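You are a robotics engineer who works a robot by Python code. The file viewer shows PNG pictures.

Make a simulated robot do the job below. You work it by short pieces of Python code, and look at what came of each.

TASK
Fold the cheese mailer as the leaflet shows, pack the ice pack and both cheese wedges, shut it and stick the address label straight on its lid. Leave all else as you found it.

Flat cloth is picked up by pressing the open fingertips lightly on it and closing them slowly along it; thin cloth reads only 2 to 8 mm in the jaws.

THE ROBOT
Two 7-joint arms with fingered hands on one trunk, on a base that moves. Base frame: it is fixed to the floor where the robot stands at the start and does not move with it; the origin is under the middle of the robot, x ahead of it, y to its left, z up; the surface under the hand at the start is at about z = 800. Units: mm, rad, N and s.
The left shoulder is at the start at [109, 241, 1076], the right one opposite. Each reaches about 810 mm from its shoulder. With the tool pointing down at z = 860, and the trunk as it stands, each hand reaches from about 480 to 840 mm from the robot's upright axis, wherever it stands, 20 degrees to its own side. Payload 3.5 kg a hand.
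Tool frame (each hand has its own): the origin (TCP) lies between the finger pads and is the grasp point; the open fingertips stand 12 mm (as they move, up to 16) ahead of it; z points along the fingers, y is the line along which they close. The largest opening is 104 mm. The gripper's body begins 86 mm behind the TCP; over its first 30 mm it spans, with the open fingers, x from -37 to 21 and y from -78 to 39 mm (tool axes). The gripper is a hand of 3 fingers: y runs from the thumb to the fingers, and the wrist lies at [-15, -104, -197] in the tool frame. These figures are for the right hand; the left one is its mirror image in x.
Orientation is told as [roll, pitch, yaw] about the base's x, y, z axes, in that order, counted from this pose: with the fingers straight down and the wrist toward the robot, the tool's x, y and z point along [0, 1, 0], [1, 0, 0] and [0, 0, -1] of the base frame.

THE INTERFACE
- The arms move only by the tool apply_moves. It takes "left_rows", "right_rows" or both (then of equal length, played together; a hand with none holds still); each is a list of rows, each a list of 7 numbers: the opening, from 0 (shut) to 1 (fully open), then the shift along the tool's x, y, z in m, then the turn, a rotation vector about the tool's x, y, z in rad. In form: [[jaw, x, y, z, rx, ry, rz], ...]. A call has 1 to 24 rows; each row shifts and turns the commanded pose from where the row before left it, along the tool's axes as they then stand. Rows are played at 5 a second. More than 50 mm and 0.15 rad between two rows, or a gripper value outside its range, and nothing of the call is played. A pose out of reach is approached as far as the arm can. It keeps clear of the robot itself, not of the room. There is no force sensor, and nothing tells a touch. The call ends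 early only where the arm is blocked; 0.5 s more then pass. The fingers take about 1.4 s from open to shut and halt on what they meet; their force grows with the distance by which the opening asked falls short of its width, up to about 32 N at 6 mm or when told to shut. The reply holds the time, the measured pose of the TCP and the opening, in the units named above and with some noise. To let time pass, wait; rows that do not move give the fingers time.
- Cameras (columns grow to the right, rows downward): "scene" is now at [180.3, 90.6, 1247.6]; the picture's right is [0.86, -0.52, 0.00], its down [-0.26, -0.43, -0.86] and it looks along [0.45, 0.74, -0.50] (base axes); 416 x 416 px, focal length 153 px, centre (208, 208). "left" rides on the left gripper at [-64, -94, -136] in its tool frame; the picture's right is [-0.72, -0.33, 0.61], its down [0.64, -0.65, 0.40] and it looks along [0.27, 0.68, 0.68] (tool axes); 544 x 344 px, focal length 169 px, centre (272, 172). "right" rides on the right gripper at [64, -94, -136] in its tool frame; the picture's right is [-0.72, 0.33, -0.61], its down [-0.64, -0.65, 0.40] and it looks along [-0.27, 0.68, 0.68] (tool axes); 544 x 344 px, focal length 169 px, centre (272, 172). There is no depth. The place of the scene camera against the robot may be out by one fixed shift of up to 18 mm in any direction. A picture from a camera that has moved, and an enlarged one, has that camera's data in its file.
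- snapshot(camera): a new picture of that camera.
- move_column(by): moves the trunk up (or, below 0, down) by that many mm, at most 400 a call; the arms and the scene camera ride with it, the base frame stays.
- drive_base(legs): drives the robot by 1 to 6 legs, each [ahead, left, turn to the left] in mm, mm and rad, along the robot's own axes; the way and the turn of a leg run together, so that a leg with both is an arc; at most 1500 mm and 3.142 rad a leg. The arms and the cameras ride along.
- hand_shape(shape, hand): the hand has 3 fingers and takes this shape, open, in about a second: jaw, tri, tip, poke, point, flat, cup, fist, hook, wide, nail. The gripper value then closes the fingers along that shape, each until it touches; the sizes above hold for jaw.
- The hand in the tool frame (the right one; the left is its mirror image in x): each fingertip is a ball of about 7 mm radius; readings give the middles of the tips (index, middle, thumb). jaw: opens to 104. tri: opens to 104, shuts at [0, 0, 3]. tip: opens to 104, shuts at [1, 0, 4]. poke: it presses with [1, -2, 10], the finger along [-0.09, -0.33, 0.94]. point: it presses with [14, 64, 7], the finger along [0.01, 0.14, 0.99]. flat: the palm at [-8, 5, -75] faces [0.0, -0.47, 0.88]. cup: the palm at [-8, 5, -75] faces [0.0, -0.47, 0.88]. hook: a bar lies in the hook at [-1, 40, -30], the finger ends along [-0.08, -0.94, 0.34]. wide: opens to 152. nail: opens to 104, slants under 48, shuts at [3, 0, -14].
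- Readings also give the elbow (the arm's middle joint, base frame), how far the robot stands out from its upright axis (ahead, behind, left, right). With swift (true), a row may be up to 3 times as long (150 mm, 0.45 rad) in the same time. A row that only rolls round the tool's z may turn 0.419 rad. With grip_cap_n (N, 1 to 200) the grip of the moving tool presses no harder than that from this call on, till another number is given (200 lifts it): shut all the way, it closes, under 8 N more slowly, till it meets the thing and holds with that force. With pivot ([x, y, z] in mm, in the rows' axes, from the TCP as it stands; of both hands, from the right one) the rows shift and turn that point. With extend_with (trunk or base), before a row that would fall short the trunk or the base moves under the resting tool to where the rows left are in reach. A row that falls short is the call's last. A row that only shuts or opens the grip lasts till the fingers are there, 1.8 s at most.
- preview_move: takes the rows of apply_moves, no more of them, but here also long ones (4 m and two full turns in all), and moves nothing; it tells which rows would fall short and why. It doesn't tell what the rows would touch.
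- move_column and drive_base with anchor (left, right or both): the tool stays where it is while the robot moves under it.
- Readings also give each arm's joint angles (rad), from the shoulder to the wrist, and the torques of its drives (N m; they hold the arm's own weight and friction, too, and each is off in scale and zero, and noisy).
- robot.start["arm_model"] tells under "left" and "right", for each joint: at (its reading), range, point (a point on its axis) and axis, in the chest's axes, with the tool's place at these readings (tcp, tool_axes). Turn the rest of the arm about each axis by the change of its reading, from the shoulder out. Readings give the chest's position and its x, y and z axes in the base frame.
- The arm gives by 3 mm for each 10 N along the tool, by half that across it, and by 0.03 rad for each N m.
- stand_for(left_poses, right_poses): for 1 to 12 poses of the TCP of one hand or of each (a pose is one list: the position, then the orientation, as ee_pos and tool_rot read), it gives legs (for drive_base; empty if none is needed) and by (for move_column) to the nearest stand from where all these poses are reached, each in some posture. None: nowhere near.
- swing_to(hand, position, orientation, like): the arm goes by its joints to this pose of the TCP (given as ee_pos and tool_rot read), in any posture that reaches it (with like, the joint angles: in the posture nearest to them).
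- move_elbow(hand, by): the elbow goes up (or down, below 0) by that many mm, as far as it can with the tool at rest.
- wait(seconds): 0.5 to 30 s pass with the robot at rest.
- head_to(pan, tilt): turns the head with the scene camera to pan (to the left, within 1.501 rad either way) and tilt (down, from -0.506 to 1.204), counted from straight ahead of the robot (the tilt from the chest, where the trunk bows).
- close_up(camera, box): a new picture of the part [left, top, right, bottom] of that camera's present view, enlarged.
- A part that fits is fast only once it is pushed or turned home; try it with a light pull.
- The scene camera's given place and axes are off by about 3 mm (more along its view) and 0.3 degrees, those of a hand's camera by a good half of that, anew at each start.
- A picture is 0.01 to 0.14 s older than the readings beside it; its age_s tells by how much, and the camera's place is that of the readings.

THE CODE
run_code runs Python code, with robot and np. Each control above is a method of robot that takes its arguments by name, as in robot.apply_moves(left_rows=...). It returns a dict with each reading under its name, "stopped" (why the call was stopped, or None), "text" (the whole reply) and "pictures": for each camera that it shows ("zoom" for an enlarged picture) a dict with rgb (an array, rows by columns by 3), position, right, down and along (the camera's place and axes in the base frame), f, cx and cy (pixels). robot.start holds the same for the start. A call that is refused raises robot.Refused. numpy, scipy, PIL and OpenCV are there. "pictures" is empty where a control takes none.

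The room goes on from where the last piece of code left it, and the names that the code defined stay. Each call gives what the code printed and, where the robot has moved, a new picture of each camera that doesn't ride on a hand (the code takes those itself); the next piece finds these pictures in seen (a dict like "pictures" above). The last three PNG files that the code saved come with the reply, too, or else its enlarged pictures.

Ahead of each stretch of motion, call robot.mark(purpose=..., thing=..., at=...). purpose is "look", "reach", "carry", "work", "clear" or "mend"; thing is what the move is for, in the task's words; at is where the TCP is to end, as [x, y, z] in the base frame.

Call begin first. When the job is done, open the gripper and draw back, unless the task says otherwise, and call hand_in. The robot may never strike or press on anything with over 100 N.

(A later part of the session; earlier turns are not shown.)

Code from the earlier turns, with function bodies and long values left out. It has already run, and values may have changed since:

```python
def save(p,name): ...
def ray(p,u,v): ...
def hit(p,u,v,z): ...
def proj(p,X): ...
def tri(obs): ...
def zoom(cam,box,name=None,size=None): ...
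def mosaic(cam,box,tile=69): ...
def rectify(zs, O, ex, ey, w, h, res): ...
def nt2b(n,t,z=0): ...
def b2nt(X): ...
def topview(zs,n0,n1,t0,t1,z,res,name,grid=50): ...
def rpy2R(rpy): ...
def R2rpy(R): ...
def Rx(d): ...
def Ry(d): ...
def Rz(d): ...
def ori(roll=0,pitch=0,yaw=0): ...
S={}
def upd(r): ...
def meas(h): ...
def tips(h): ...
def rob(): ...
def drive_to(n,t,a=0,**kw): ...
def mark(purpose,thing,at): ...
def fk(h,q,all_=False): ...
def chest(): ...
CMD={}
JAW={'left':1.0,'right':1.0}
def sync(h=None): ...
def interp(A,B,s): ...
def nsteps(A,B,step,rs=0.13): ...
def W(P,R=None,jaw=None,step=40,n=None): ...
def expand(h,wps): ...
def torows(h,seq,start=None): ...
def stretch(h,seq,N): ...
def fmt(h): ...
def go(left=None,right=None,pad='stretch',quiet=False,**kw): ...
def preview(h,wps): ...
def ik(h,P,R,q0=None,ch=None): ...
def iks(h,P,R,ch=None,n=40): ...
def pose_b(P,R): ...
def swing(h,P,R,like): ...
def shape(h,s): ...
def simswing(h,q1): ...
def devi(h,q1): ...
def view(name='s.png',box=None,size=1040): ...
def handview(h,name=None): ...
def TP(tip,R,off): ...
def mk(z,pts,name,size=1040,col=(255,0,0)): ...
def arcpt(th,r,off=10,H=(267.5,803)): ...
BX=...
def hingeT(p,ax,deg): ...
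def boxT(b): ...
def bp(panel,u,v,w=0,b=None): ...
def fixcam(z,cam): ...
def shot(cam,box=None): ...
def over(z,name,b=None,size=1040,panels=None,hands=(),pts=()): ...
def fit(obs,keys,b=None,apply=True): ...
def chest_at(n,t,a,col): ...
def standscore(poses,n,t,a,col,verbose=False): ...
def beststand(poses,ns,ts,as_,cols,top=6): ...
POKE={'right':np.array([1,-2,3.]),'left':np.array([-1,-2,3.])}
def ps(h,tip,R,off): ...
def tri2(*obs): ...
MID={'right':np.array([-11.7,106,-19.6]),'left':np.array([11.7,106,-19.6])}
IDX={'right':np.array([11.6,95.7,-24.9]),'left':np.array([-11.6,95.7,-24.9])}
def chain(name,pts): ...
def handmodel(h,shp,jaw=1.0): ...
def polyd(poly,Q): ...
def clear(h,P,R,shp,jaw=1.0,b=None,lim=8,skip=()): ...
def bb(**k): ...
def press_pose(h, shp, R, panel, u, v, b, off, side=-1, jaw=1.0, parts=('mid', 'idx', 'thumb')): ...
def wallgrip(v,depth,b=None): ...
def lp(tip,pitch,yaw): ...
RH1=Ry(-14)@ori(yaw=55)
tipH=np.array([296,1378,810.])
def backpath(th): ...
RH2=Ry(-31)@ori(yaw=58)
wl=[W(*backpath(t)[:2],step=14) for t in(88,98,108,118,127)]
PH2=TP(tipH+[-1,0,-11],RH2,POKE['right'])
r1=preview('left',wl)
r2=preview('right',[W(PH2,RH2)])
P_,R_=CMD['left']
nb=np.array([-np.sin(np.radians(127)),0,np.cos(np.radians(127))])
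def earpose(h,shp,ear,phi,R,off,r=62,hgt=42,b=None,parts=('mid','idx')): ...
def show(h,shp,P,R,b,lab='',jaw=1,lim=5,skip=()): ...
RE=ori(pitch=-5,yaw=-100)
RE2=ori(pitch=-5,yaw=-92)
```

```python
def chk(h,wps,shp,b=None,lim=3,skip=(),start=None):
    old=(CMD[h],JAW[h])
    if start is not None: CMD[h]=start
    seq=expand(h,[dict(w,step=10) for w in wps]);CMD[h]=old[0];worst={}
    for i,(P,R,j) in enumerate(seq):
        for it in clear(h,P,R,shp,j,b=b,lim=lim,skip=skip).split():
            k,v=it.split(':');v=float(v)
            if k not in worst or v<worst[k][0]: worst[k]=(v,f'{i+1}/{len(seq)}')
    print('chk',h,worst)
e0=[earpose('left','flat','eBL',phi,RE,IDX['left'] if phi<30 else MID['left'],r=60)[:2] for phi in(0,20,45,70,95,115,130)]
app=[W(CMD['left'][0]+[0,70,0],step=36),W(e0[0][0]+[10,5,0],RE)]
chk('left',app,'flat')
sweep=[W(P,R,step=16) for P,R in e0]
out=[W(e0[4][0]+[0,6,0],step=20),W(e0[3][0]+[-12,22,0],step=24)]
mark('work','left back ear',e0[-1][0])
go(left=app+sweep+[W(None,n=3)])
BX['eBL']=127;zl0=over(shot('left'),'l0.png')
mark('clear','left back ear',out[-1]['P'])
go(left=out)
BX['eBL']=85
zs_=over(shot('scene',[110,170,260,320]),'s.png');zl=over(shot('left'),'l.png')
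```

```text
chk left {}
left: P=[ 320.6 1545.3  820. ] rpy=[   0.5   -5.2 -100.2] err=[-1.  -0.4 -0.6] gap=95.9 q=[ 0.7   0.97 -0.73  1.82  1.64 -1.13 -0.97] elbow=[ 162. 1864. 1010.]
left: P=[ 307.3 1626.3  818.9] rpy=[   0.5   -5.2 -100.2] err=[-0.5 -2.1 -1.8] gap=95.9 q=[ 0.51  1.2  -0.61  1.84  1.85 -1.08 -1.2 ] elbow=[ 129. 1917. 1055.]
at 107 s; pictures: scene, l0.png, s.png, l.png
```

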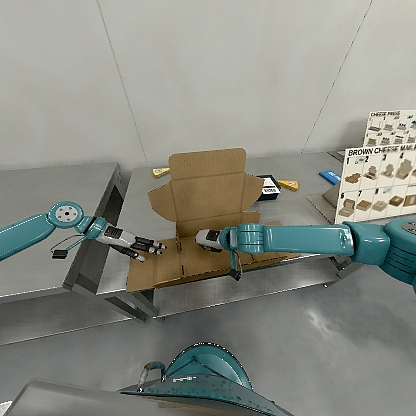

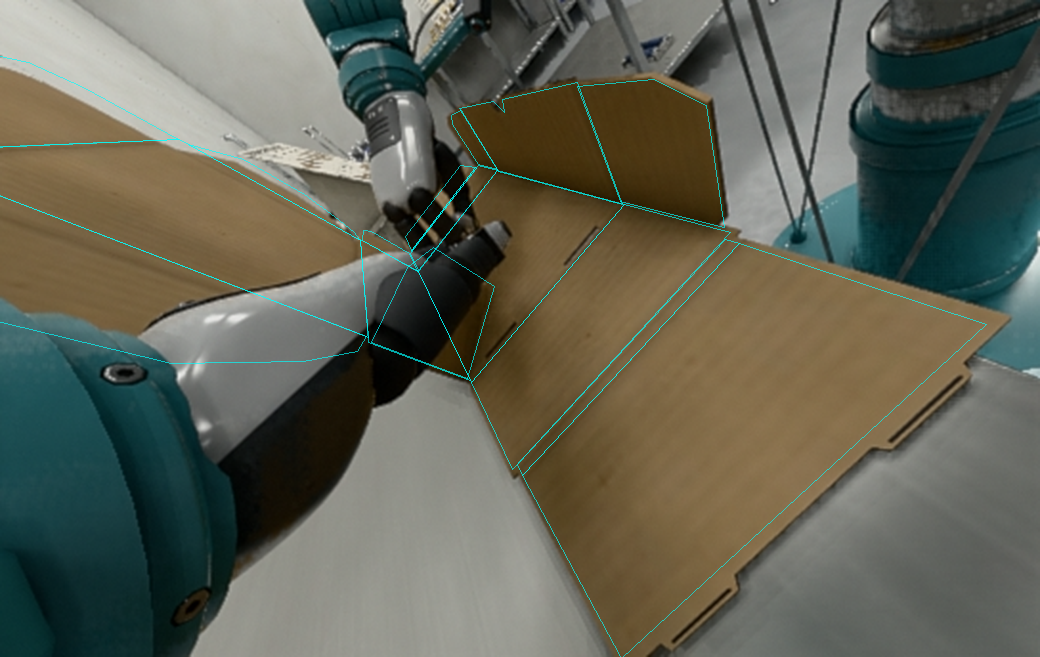

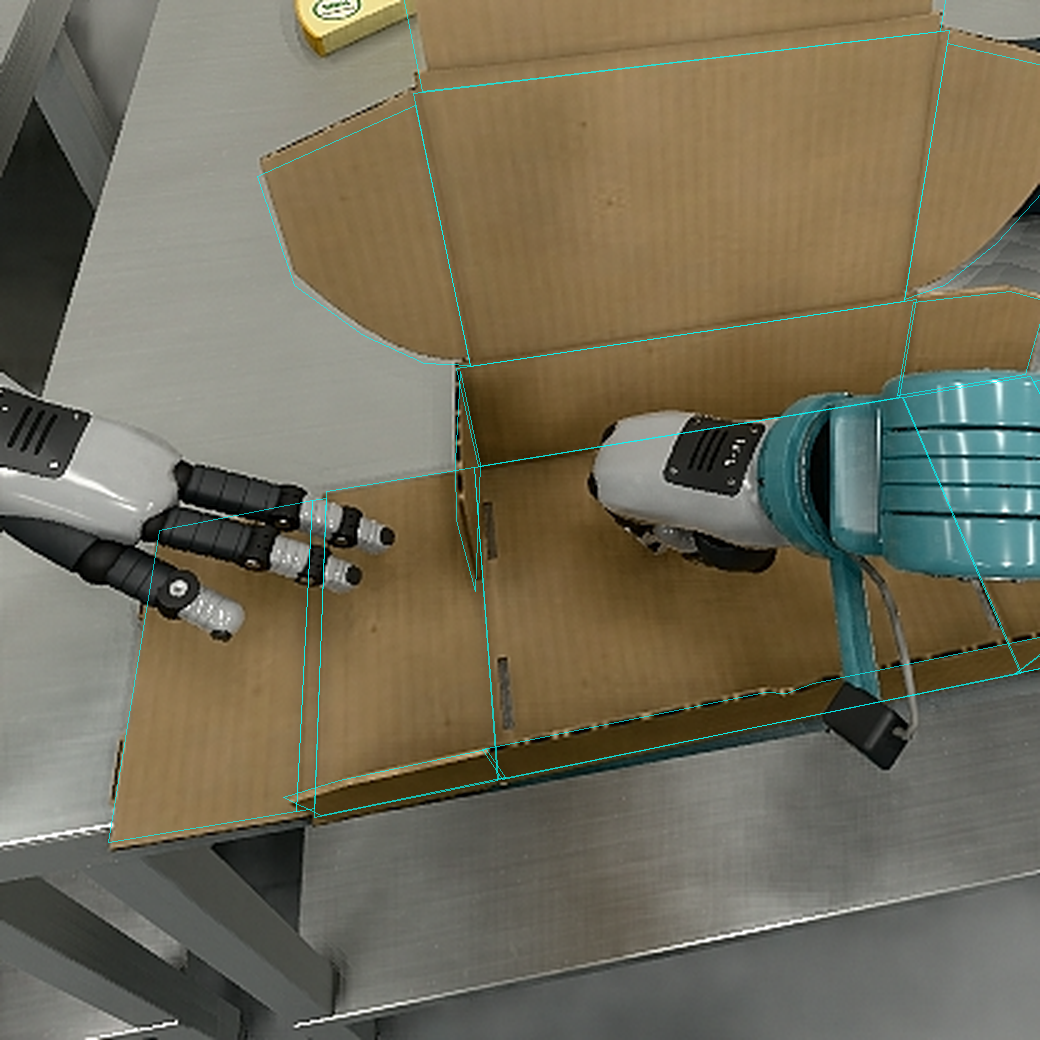

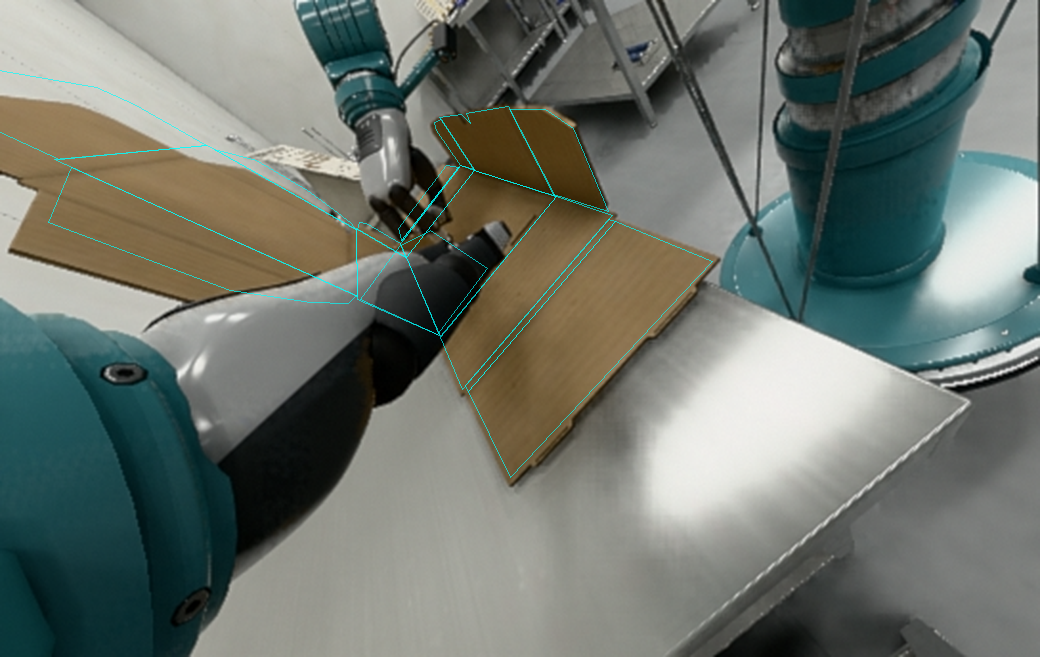

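```python
BX.update(back=83,eBL=85)
e1=[earpose('left','flat','eFL',phi,RE2,MID['left'],r=57)[:2] for phi in(0,20,45,70,95,115,131)]
app=[W(TP([250,1572,848],RE2,MID['left']),RE2,step=36),W(TP([195,1576,848],RE2,MID['left']),RE2,step=36),W(TP([158,1568,846],RE2,MID['left']),RE2,step=36),W(e1[0][0]+[-8,4,0],RE2,step=24)]
chk('left',app,'flat');r=preview('left',app+[W(P,R) for P,R in e1]);assert 'every row' in r['text']
sweep=[W(P,R,step=16) for P,R in e1]
mark('work','left front ear',e1[-1][0])
go(left=app+sweep+[W(None,n=3)])
BX['eFL']=127;zs0=over(shot('scene',[110,170,260,320]),'s0.png')
out=[W(e1[4][0]+[0,6,0],step=20),W(e1[3][0]+[10,14,25],step=24)]
mark('clear','left front ear',out[-1]['P'])
go(left=out)
BX['eFL']=85
zs_=over(shot('scene',[110,170,260,320]),'s.png');zr=over(shot('right'),'r.png')
```

```text
chk left {}
left every row is in reach
left fingertips at the last pose, as now bent (base frame): [[-209.0, 1456.0, 859.0], [-184.0, 1452.0, 853.0], [-246.0, 1488.0, 877.0]]
left: P=[ 230.8 1546.9  825.6] rpy=[ -0.1  -5.1 -91.9] err=[-0.5 -1.9  0.1] gap=0.0 q=[-0.92  2.18  0.33  2.24  2.09 -0.05 -0.91] elbow=[ 221. 1856. 1219.]
left: P=[ 236.7 1614.8  849.7] rpy=[  0.   -5.2 -92.1] err=[-0.7 -2.9 -0.3] gap=95.9 q=[-0.65  1.75  0.22  2.23  2.04 -0.47 -1.06] elbow=[ 131. 1937. 1185.]
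at 114 s; pictures: scene, s0.png, s.png, r.png
```

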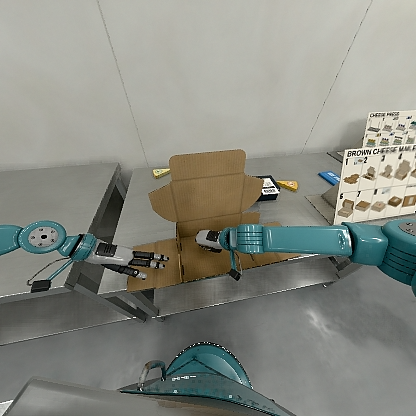

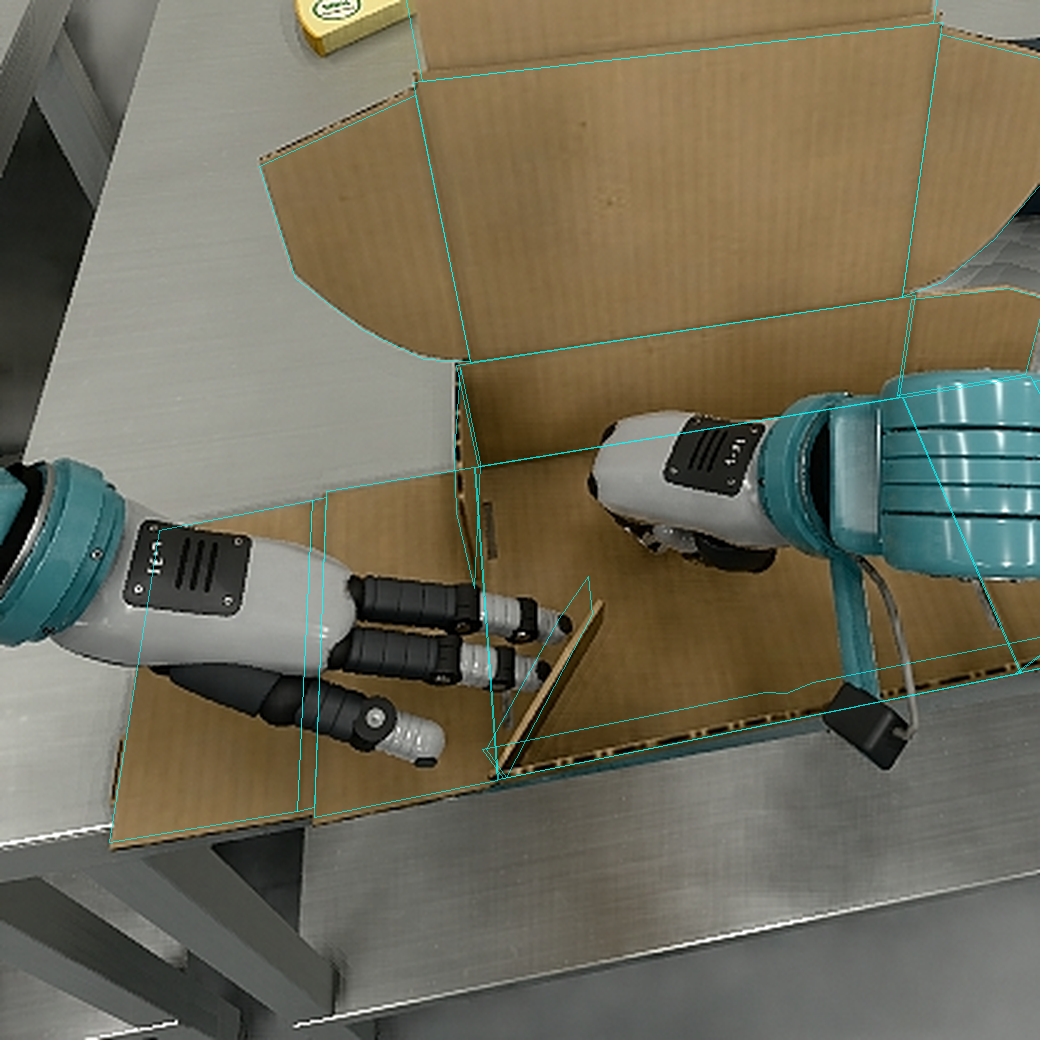

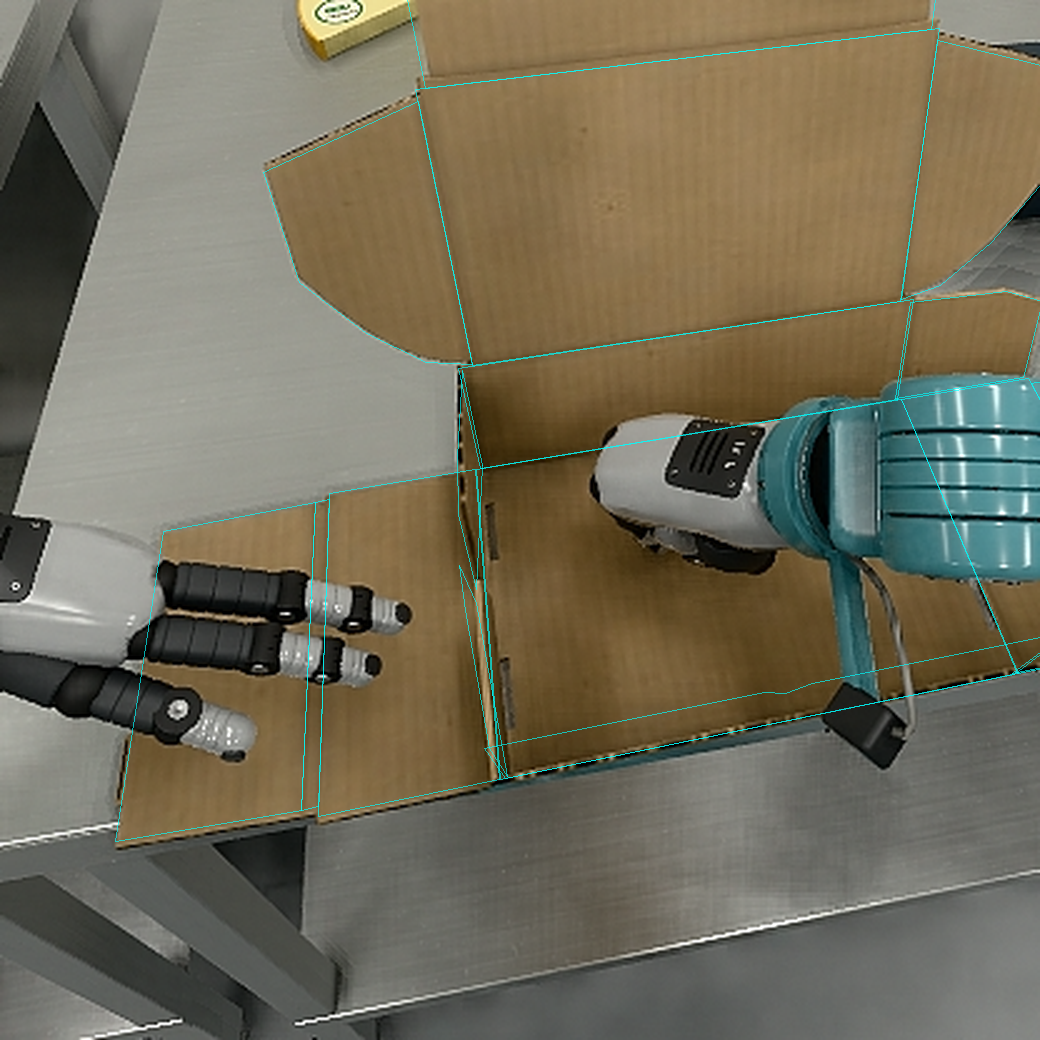

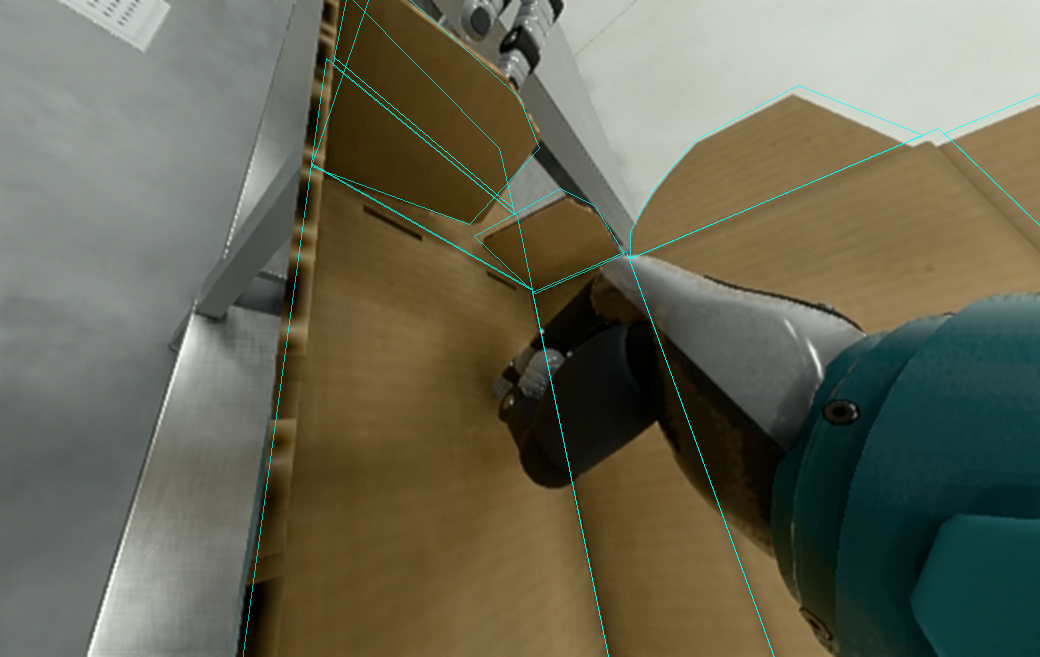

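```python
fit([(zs_,'front',(-163,123),(497,778)),(zs_,'front',(-163,10),(780,716)),(zs_,'eFL',(-146,202),(476,582)),(zr,'eFL',(-86,202),(495,203)),(zr,'eBL',(86,202),(484,242)),(zs_,'tuck',(325,112),(420,82)),(zs_,'tuck',(325,-112),(935,20))],['front','eFL','eBL','back'])
RT_=Ry(-3)@ori(yaw=68)
wr=[W(TP([294,1380,814],RH1,POKE['right']),RH1,n=1),W(TP([212,1358,814],RT_,POKE['right']),RT_,step=30),W(TP([187,1357,814],RT_,POKE['right']),RT_,step=9),W(TP([205,1355,850],RT_,POKE['right']),RT_,step=25),W(TP([225,1330,925],RT_,POKE['right']),RT_),W(TP([240,1200,935],ori(yaw=75),POKE['right']),ori(yaw=75),step=48)]
r=preview('right',wr);chk('right',wr[:2],'poke',skip=['base']);assert 'every row' in r['text']
mark('carry','cheese mailer',wr[2]['P'])
go(right=wr[:3]);mark('clear','cheese mailer',wr[-1]['P']);go(right=wr[3:])
BX['n']-=17
r=upd(robot.move_elbow(hand='left',by=-150));print(fmt('left'))
zs_=over(shot('scene',[110,130,320,340]),'s.png')
```

```text
{'front': 69.1, 'eFL': 87.9, 'eBL': 89.2, 'back': 81.5} resid mm [-3.3  3.5 -3.   5.1 -3.6 -0.6 -7.5  6.2 -3.6  0.5  2.3 -0.4 -4.1  1.7]
right every row is in reach
right fingertips at the last pose, as now bent (base frame): [[-114.0, 1226.0, 935.0], [-103.0, 1218.0, 986.0], [-118.0, 1219.0, 980.0]]
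chk right {'idx/TABLE': (2.0, '1/11')}
right: P=[ 188.8 1360.7  818.5] rpy=[-3.  -1.1 68. ] err=[0.3 2.3 1.4] gap=0.0 q=[ 1.61  0.51 -1.99  2.06  0.98 -0.56  0.3 ] elbow=[  68. 1015. 1121.]
right: P=[ 241.3 1200.7  939.4] rpy=[-0.2 -0.2 75.1] err=[-0.2 -0.9  1.4] gap=0.0 q=[ 1.84  0.85 -1.8   1.82  2.07 -0.92 -0.84] elbow=[  -8.  953. 1179.]
left: P=[ 236.6 1615.1  849.3] rpy=[ -0.1  -5.  -92. ] err=[-0.9 -2.6 -0.7] gap=95.9 q=[-0.79  1.66  0.44  2.24  1.92 -0.57 -0.97] elbow=[ 118. 1946. 1163.]
at 119 s; pictures: scene, s.png
```

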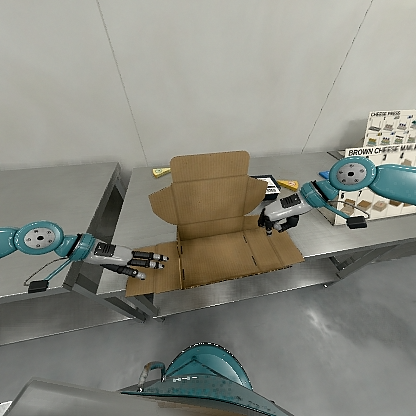

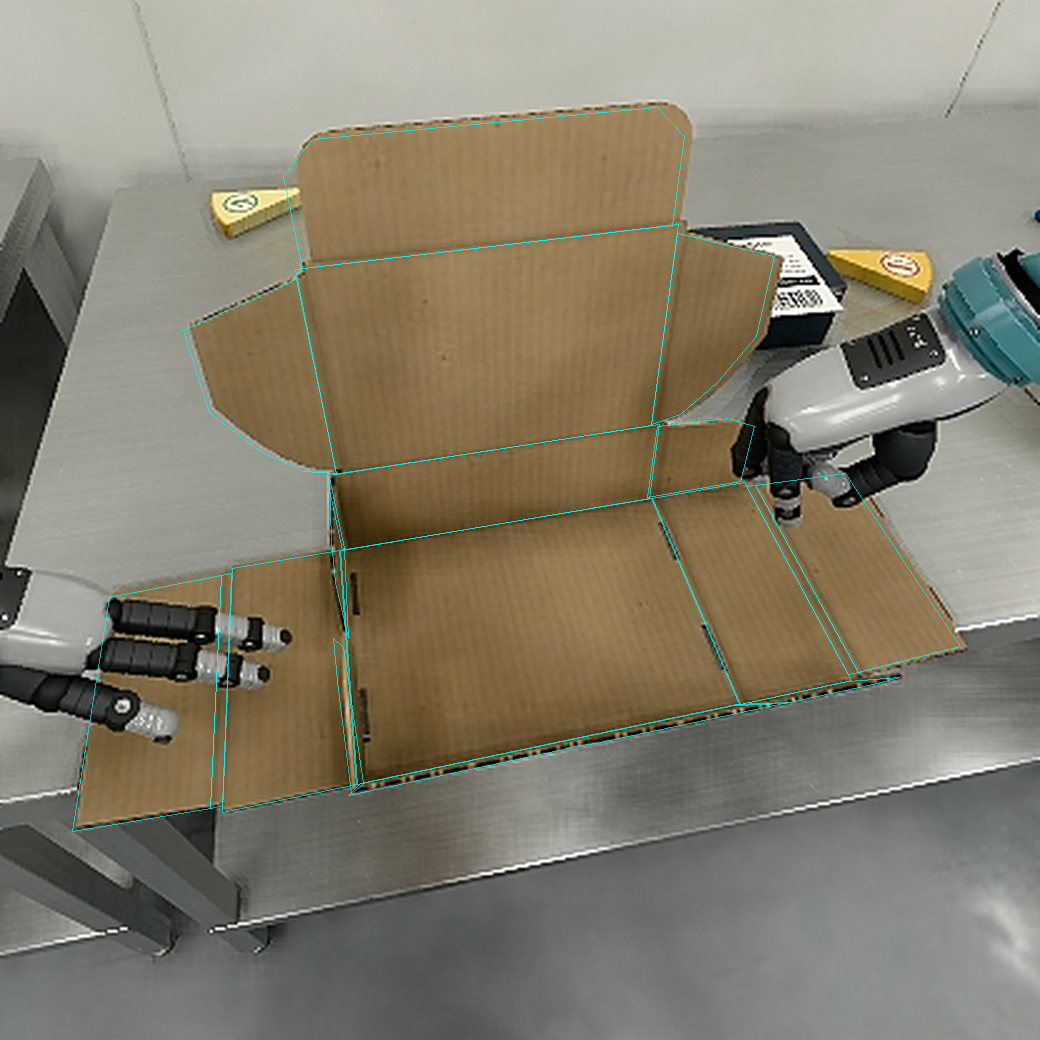

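```python
BX.update(n=264.5,t=1348.5,yaw=1.2)
mark('reach','right back ear',[380,1080,815])
drive_to(-172,1345,0);sync()
upd(robot.head_to(pan=0,tilt=0.85))
print(fmt('left'),fmt('right'),sep='\n')
RHL=ori(pitch=-22,yaw=-75)
Pl=TP([268,1365,935],RHL,POKE['left'])
q,e,el=ik('left',Pl,RHL,q0=[1.0,0.6,-1.1,1.8,1.2,-0.8,-0.3]);print(q,e,el)
def chkswing(h,q1,shp,jaw=1,b=None):
    q0=np.array(S[h+'_joint angles']);c,Rc=chest()
    for s in np.linspace(0,1,9):
        p,r=fk(h,q0+(q1-q0)*s);print(round(s,2),(c+Rc@p).round(0),clear(h,c+Rc@p,Rc@r,shp,jaw,b=b,lim=20))
chkswing('left',q,'poke')
zs_=over(shot('scene',[100,100,320,320]),'s.png')
```

```text
drive None [-169.642 1348.623   -0.001]
left: P=[ 163.2 1607.7  849.3] rpy=[ -0.1  -4.9 -74.9] err=[-0.1 -0.2 -0.2] gap=95.9 q=[-0.79  1.66  0.43  2.24  1.92 -0.57 -0.97] elbow=[ -49. 1888. 1164.]
right: P=[ 288.8 1213.   939.3] rpy=[-0.2 -0.1 92. ] err=[ 0.2 -0.1  0. ] gap=0.0 q=[ 1.85  0.85 -1.8   1.83  2.07 -0.92 -0.83] elbow=[ 127.  898. 1181.]
[ 1.035  0.718 -1.003  2.07   1.336 -0.84  -0.219] 0.004499296697312146 [ 102.831 1768.434 1015.9  ]
0.0 [ 163. 1607.  849.] 
0.12 [ 176. 1624.  851.] 
0.25 [ 190. 1622.  851.] 
0.38 [ 206. 1603.  852.] 
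0.5 [ 225. 1569.  858.] 
0.62 [ 244. 1522.  870.] 
0.75 [ 259. 1469.  890.] idx/eFL:16 idx/eBL:13
0.88 [ 268. 1415.  915.] 
1.0 [ 269. 1365.  939.]
at 122 s; pictures: scene, s.png
```

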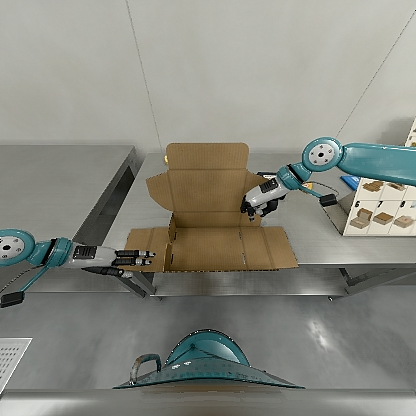

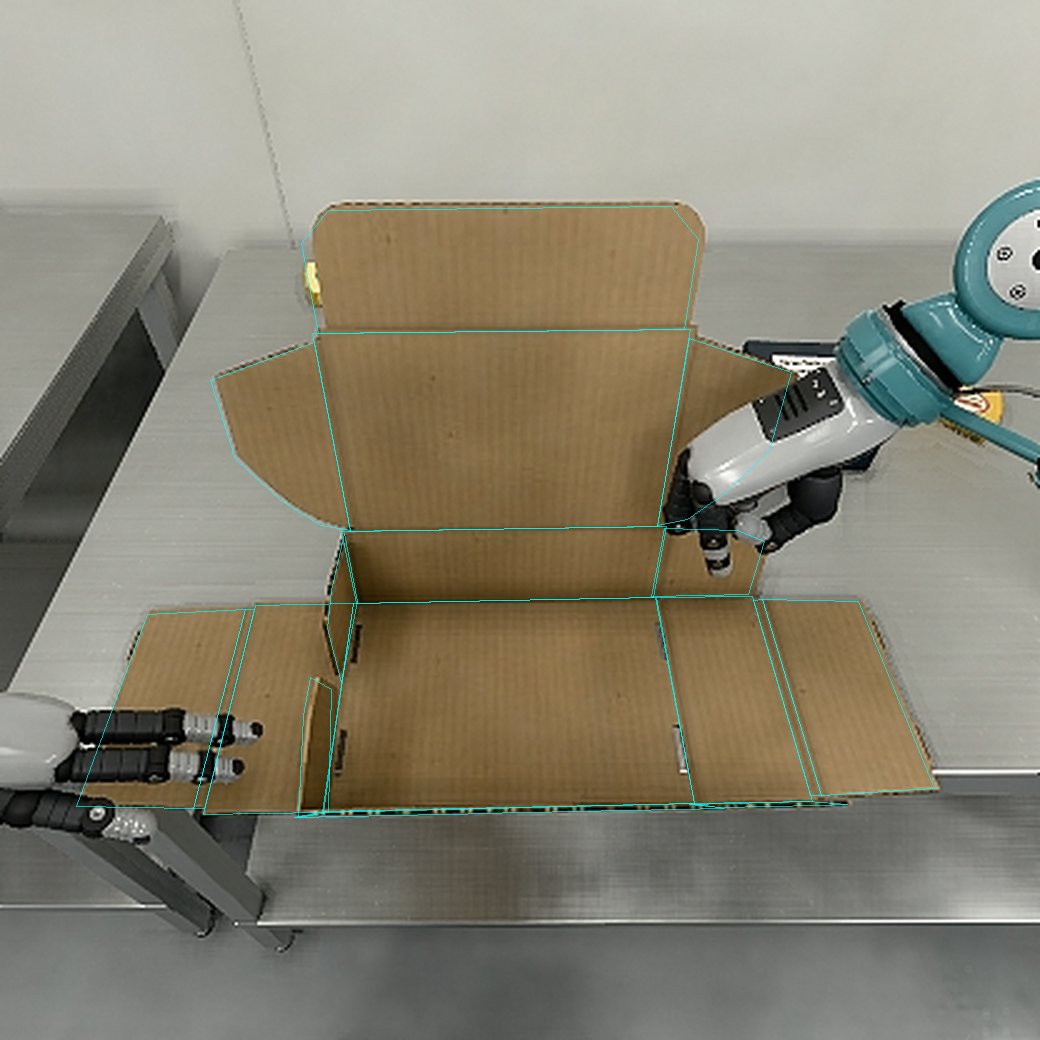

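```python
RER=ori(pitch=-5,yaw=96)
e2=[earpose('right','flat','eBR',phi,RER,IDX['right'] if phi<30 else MID['right'],r=60,hgt=36)[:2] for phi in(0,20,45,70,95,115,130)]
for phi,(P,R) in zip((0,20,45,70,95,115,130),e2): show('right','flat',P,R,bb(eBR=phi),lab=phi)
app=[W(TP([310,1135,890],RER,MID['right']),RER,step=48),W(TP([385,1120,850],RER,MID['right']),RER,step=40),W(e2[0][0]+[10,-20,0],RER,step=30),W(e2[0][0]+[8,0,0],RER,step=20)]
chk('right',app,'flat',lim=8);r=preview('right',app+[W(P,R) for P,R in e2]);assert 'every row' in r['text']
RHL=ori(pitch=-12,yaw=-72)
tipL=bp('base',0,12,7);print(clear('left',TP(tipL,RHL,POKE['left']),RHL,'poke',b=bb(eBR=130,eFR=130),lim=20,skip=['base']))
mark('reach','right back ear',app[-1]['P'])
shape('right','flat');go(right=app)
mark('reach','floor of the mailer',tipL)
shape('left','poke')
Pl=TP([262,1400,965],RHL,POKE['left']);q,e,el=ik('left',Pl,RHL,q0=[1.1,0.7,-1.1,2.0,1.3,-0.9,-0.2]);print(q,e)
swing('left',Pl,RHL,q)
go(left=[W(TP(tipL+[0,5,70],RHL,POKE['left']),RHL),W(TP(tipL+[0,0,15],RHL,POKE['left']),RHL,step=30),W(TP(tipL+[0,0,-6],RHL,POKE['left']),RHL,step=10)])
print(tips('left')[0])
zs_=over(shot('scene',[120,160,300,340]),'s.png');zr=over(shot('right'),'r.png')
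```

```text
0 [ 390. 1078.  804.] ik0 [ 1.3  0.6 -1.2  0.8  2.  -1.4 -1.7] idx/eBR:-0
20 [ 368. 1077.  807.] ik0 [ 1.2  0.7 -1.2  1.   2.  -1.3 -1.6] idx/eBR:0
45 [ 322. 1074.  815.] ik0 [ 1.2  0.9 -1.3  1.3  2.  -1.2 -1.5] mid/eBR:0 idx/eBR:-4
70 [ 304. 1093.  818.] ik0 [ 1.2  1.  -1.3  1.5  2.  -1.2 -1.4] mid/eBR:-0
95 [ 296. 1118.  819.] ik0 [ 1.2  1.  -1.3  1.5  2.  -1.1 -1.3] mid/eBR:0
115 [ 297. 1139.  819.] ik0 [ 1.2  0.9 -1.3  1.6  2.  -1.1 -1.3] mid/eBR:0
130 [ 303. 1154.  818.] ik0 [ 1.2  0.9 -1.4  1.5  2.  -1.1 -1.3] mid/eBR:0
chk right {'flange/LEAFLET': (7.0, '29/37'), 'idx/eBR': (8.0, '37/37')}
right every row is in reach
right fingertips at the last pose, as now bent (base frame): [[-42.0, 1193.0, 815.0], [-28.0, 1189.0, 864.0], [-43.0, 1184.0, 858.0]]
idx/TABLE:3
right flat [[10.5, 94.7, -22.0], [-10.6, 102.6, -17.0], [44.9, 54.1, -46.3]] 0.0 None
right: P=[ 397.7 1077.1  804.5] rpy=[ 0.1 -5.  96.3] err=[-0.7 -0.6  0.8] gap=96.2 q=[ 1.47  0.59 -1.72  0.68  2.42 -1.32 -1.83] elbow=[ 161.  965. 1089.]
left poke [[-3.3, 2.9, 3.8], [9.2, -3.5, -41.6], [-11.6, 2.0, -39.3]] 0.0 None
[ 1.241  0.778 -1.061  2.134  1.369 -1.018 -0.029] 0.008559664174732752
swing None left: P=[ 262.9 1398.7  969.3] rpy=[ -0.2 -12.  -72. ] err=[-0.4 -0.3  0.9] gap=0.0 q=[ 1.21  0.77 -1.02  2.13  1.36 -1.04 -0.04] elbow=[ 119. 1779. 1054.]
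left: P=[ 266.3 1357.9  813.2] rpy=[  0.2 -12.6 -72. ] err=[ 0.7 -1.6  5.8] gap=0.0 q=[ 0.95  0.63 -1.22  1.9   1.08 -0.76 -0.18] elbow=[ 100. 1747.  984.]
[ 263.424 1358.169  810.381]
at 132 s; pictures: scene, s.png, r.png
```

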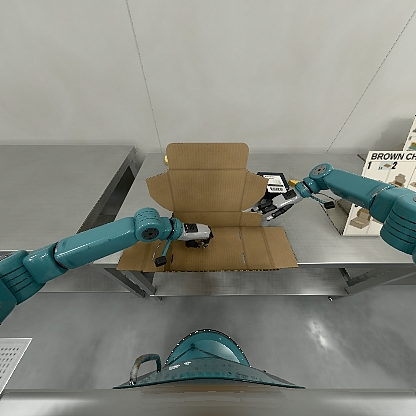

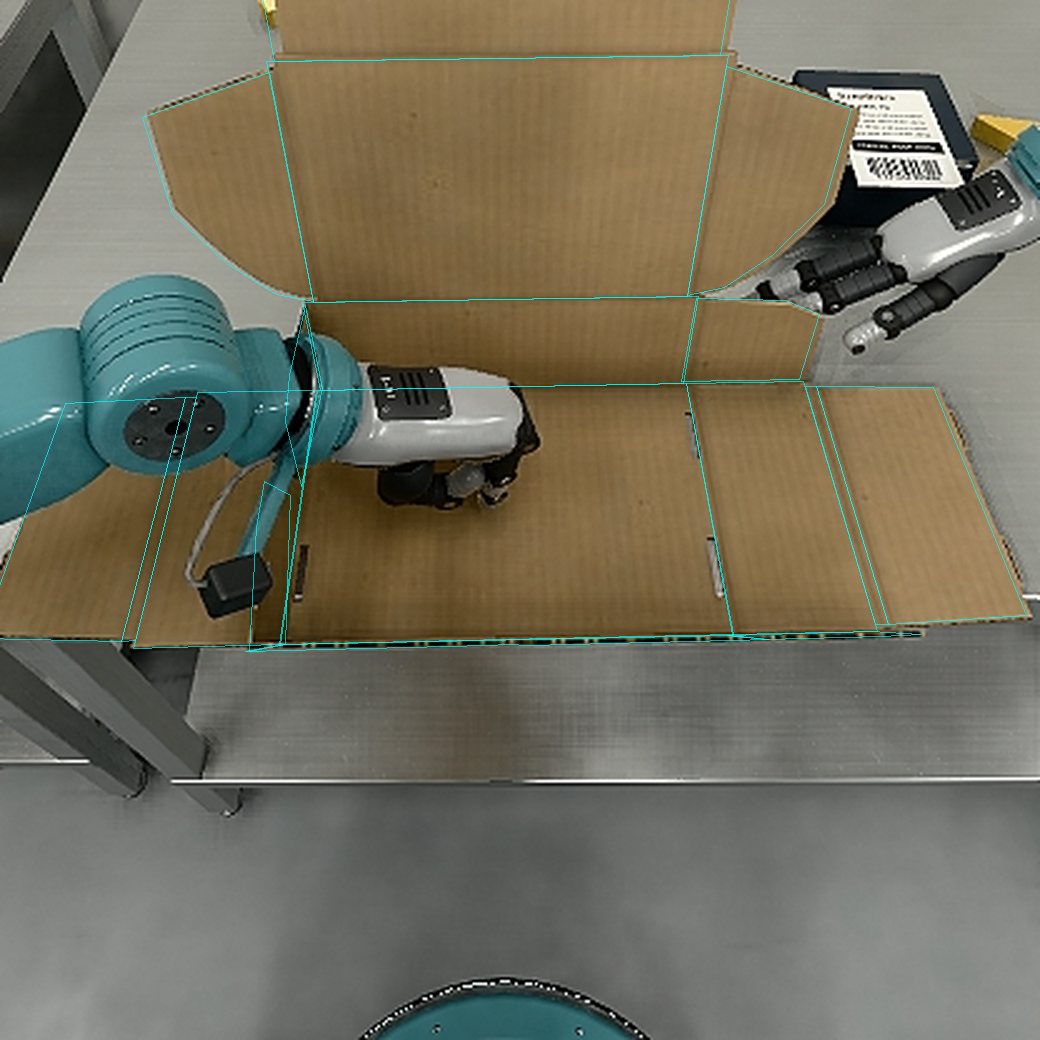

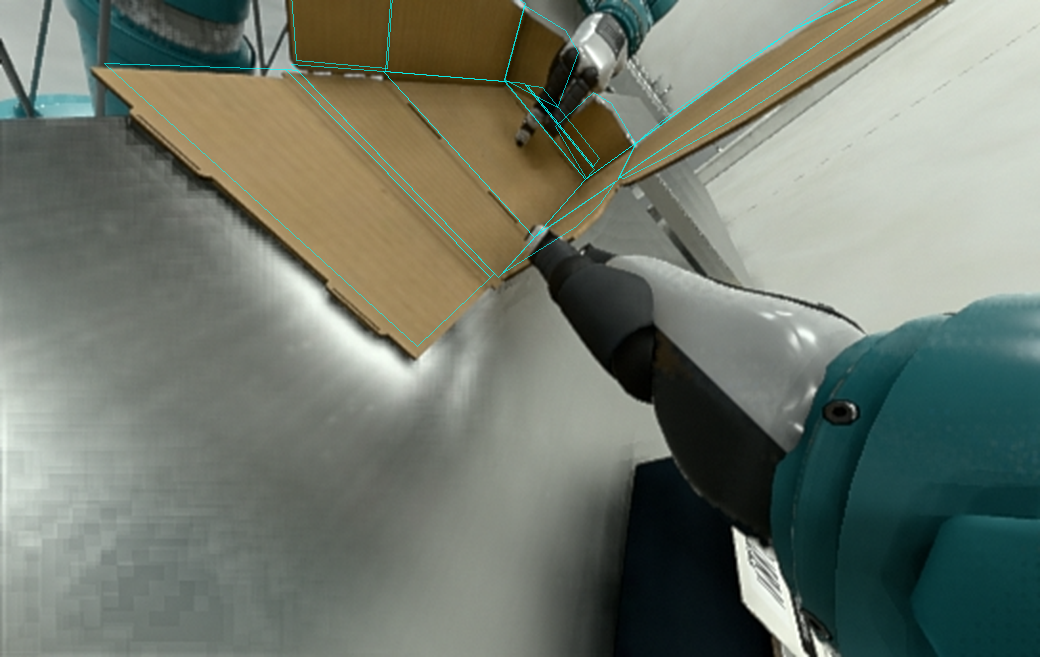

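```python
mark('work','right back ear',e2[-1][0])
go(right=[W(P,R,step=16) for P,R in e2]+[W(None,n=3)])
BX['eBR']=86
RER2=ori(pitch=-5,yaw=90)
e3=[earpose('right','flat','eFR',phi,RER2,MID['right'],r=57,hgt=34,b=bb(front=f))[:2] for phi,f in((0,70),(20,74),(45,76),(70,74),(95,70),(115,68),(129,67))]
app=[W(e2[4][0]+[0,-6,0],step=20),W(e2[3][0]+[-12,-22,0],step=24),W(TP([232,1124,843],RER2,MID['right']),RER2,step=36),W(TP([180,1120,843],RER2,MID['right']),RER2,step=36),W(TP([143,1128,840],RER2,MID['right']),RER2,step=36),W(e3[0][0]+[-10,-4,0],RER2,step=24)]
chk('right',app[2:],'flat',start=(app[1]['P'],RER));r=preview('right',app+[W(P,R) for P,R in e3]);assert 'every row' in r['text']
print([ik('right',P,R)[0].round(1) for P,R in e3[::3]])
mark('work','right front ear',e3[-1][0])
go(right=app+[W(P,R,step=16) for P,R in e3]+[W(None,n=3)])
out=[W(e3[4][0]+[0,-6,0],step=20),W(e3[3][0]+[0,-16,0],step=24)]
mark('clear','right front ear',out[-1]['P'])
go(right=out)
BX['eFR']=86
zs_=over(shot('scene',[140,180,300,340]),'s.png');zl=over(shot('left'),'l.png');zr=over(shot('right'),'r.png')
```

```text
right: P=[ 303.3 1154.5  818.7] rpy=[-0.1 -4.9 96.3] err=[0.2 0.3 1.1] gap=0.2 q=[ 1.53  0.87 -1.8   1.52  2.24 -0.9  -1.4 ] elbow=[ 115.  894. 1110.]
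chk right {}
right every row is in reach
right fingertips at the last pose, as now bent (base frame): [[-167.0, 1244.0, 856.0], [-149.0, 1262.0, 855.0], [-183.0, 1196.0, 878.0]]
[array([ 1.1,  1.5, -1.5,  2.1,  2. , -0.8, -1.4]), array([ 1.2,  1.3, -1.4,  1.9,  2. , -0.9, -1.3]), array([ 1.2,  1.2, -1.5,  2. ,  1.9, -0.8, -1. ])]
right: P=[ 206.3 1146.   827.4] rpy=[ 0.3 -5.  89.7] err=[-0.5 -0.7  1. ] gap=96.2 q=[ 1.53  1.17 -1.85  2.01  1.98 -0.7  -1.09] elbow=[  46.  843. 1126.]
right: P=[ 211.6 1077.5  819.8] rpy=[ 0.2 -5.  89.8] err=[ 0.9  0.2 -0.9] gap=96.2 q=[ 1.46  1.29 -1.78  1.88  2.14 -0.83 -1.38] elbow=[  10.  823. 1127.]
at 145 s; pictures: scene, s.png, l.png, r.png
```

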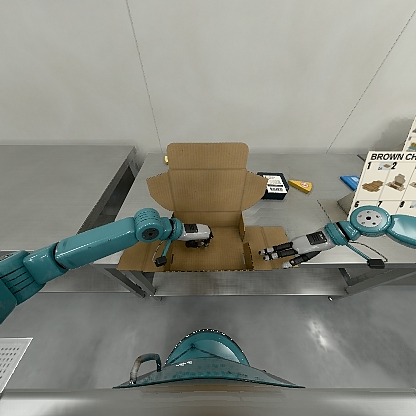

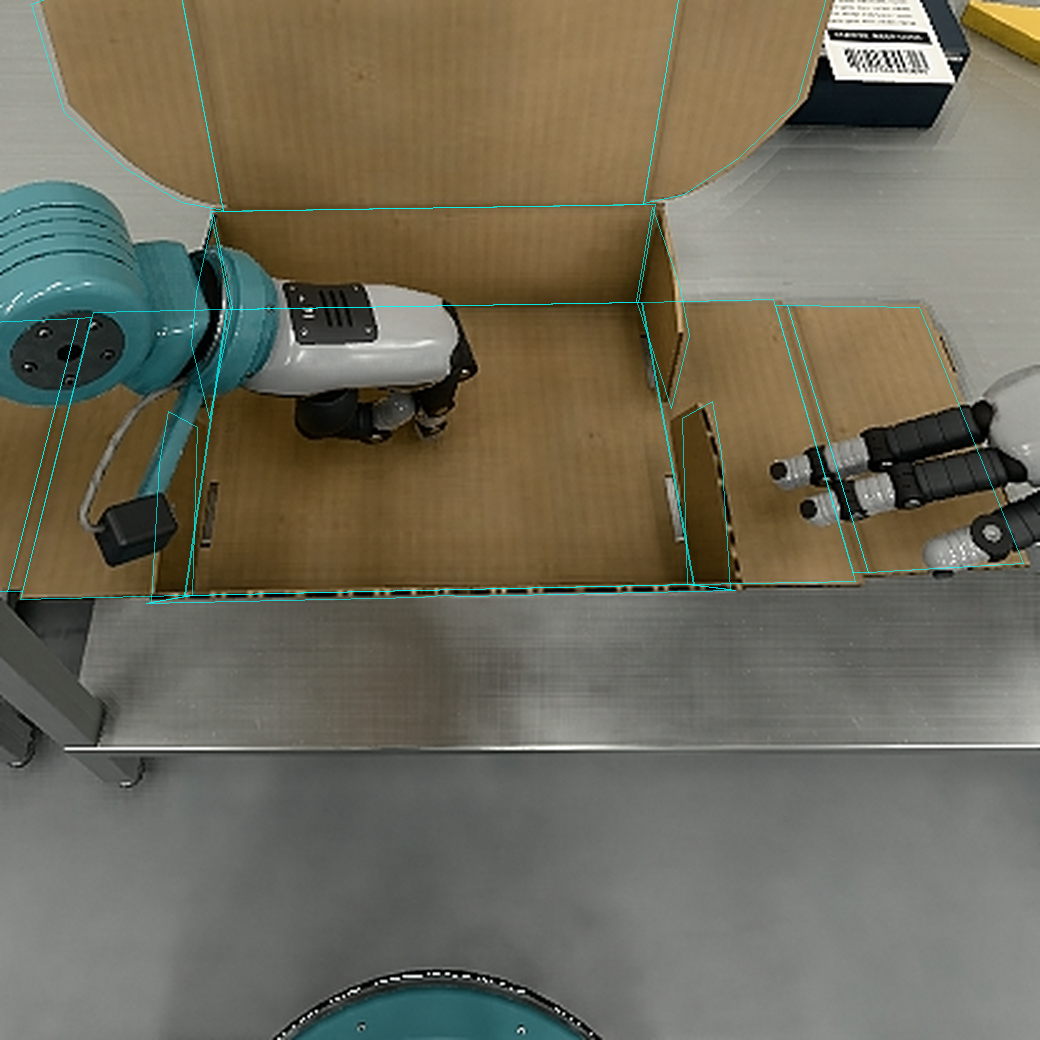

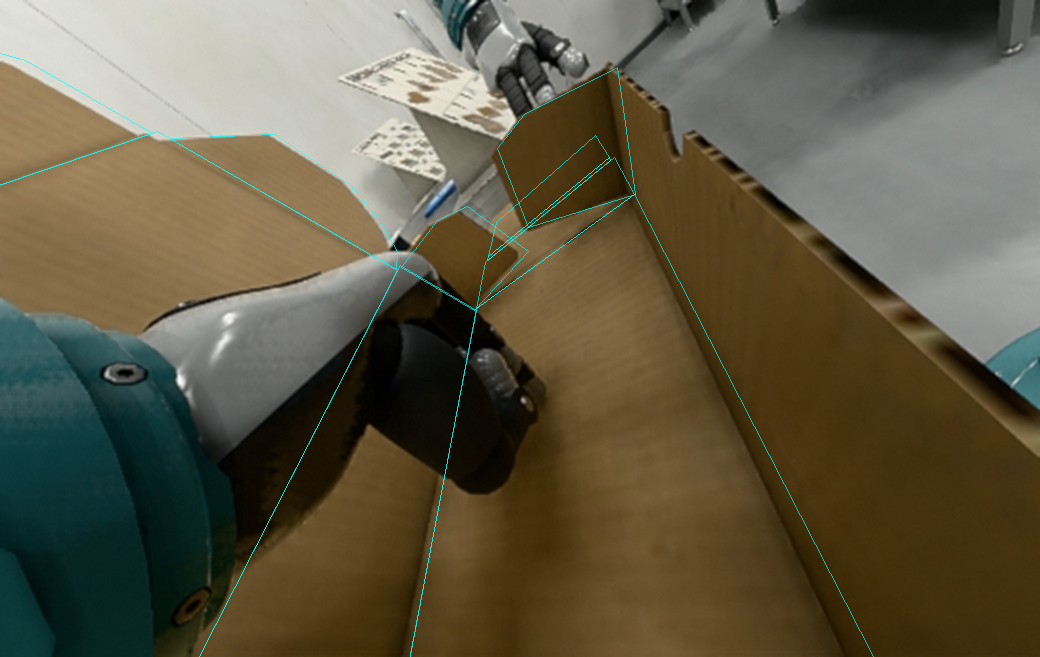

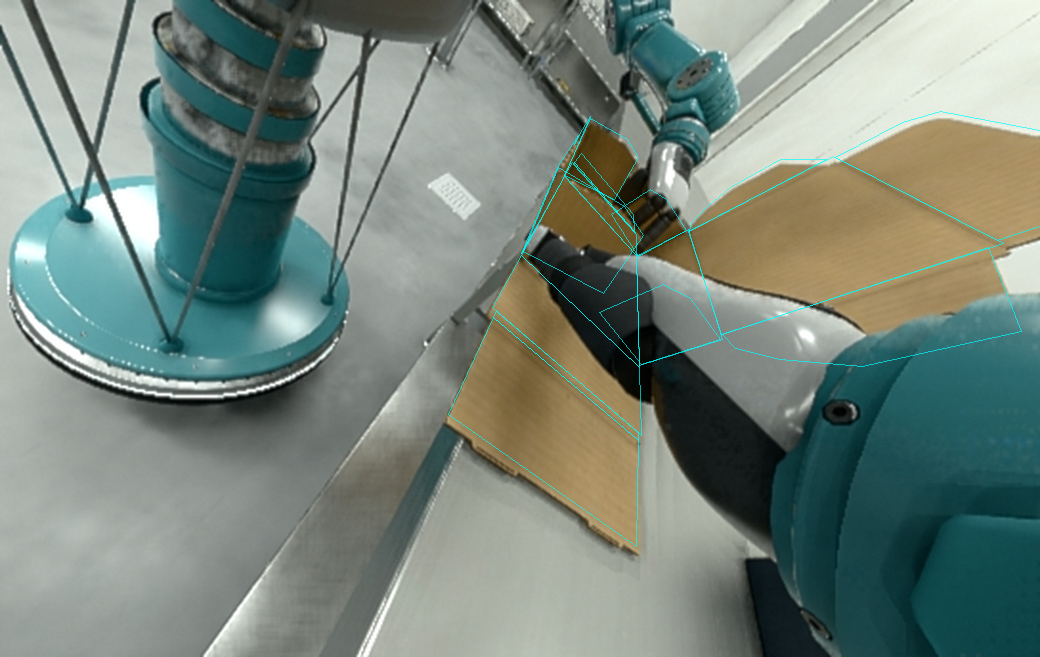

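```python
BX.update(front=70,eFR=89,eBR=86)
RF=ori(pitch=-12,yaw=60)
def fw(th,v=-75,r=58): return press_pose('right','flat',RF,'front',-84-r,v,bb(front=th),MID['right'])
wr=[W(TP([150,1185,855],ori(pitch=-8,yaw=75),MID['right']),ori(pitch=-8,yaw=75),step=36),W(TP([132,1225,855],RF,MID['right']),RF,step=36),W(fw(66)+[-6,0,0],RF,step=30)]
chk('right',wr,'flat')
push=[W(fw(80),RF,step=10),W(fw(95),RF,step=8),W(None,n=8)]
r=preview('right',wr+push);assert 'every row' in r['text']
mark('work','front wall of the mailer',push[1]['P'])
go(right=wr+push)
BX['front']=90;zl0=over(shot('left'),'l0.png')
mark('clear','front wall of the mailer',fw(66))
go(right=[W(fw(80),RF,step=6),W(fw(64),RF,step=10)])
BX['front']=79
zs_=over(shot('scene',[140,180,300,340]),'s.png');zl=over(shot('left'),'l.png')
```

```text
chk right {}
right right hand would fall short: row 2, 3, 4 (row 2: joint 4 at its end (1 is at the shoulder); short by 10.0 mm and 0.035 rad; the last pose is in reach with the trunk moved by 50.0 mm; with extend_with the robot looks for a place from which the rows are in reach)
right fingertips at the last pose, as now bent (base frame): [[-219.0, 1265.0, 864.0], [-195.0, 1268.0, 856.0], [-257.0, 1229.0, 878.0]]
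Traceback (most recent call last):
  File "code57", line 8, in <module>
    r=preview('right',wr+push);assert 'every row' in r['text']
                                      ^^^^^^^^^^^^^^^^^^^^^^^^
AssertionError
at 145 s; pictures: scene
```

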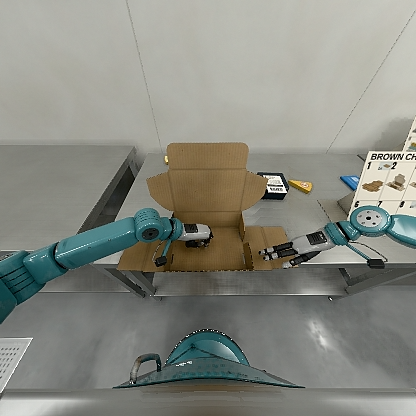

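```python
RF=ori(pitch=-16,yaw=74)
wr=[W(TP([155,1180,852],ori(pitch=-10,yaw=82),MID['right']),ori(pitch=-10,yaw=82),step=36),W(TP([136,1225,853],RF,MID['right']),RF,step=36),W(fw(66)+[-5,0,0],RF,step=30)]
chk('right',wr,'flat');print(clear('right',fw(95),RF,'flat',b=bb(front=90)))
push=[W(fw(80),RF,step=10),W(fw(95),RF,step=8),W(None,n=8)]
r=preview('right',wr+push);assert 'every row' in r['text']
mark('work','front wall of the mailer',push[1]['P'])
go(right=wr+push)
BX['front']=90;zl0=over(shot('left'),'l0.png')
mark('clear','front wall of the mailer',fw(66))
go(right=[W(fw(80),RF,step=6),W(fw(64),RF,step=10)])
BX['front']=79
zs_=over(shot('scene',[140,180,300,340]),'s.png');zl=over(shot('left'),'l.png')
```

```text
chk right {}
mid/front:-5
right every row is in reach
right fingertips at the last pose, as now bent (base frame): [[-217.0, 1259.0, 863.0], [-195.0, 1268.0, 856.0], [-245.0, 1214.0, 874.0]]
right: P=[ 140.2 1183.7  813. ] rpy=[ -0.2 -16.   74.3] err=[ 0.9  1.6 -0.6] gap=96.2 q=[ 1.37  1.33 -1.99  2.3   1.51 -0.2  -0.65] elbow=[  -5.  821. 1118.]
right: P=[ 111.4 1182.   803.5] rpy=[ -0.  -15.9  74.1] err=[1.6 0.5 0.8] gap=96.2 q=[ 1.27  1.37 -1.99  2.35  1.27 -0.16 -0.5 ] elbow=[ -21.  817. 1114.]
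at 150 s; pictures: scene, l0.png, s.png, l.png
```

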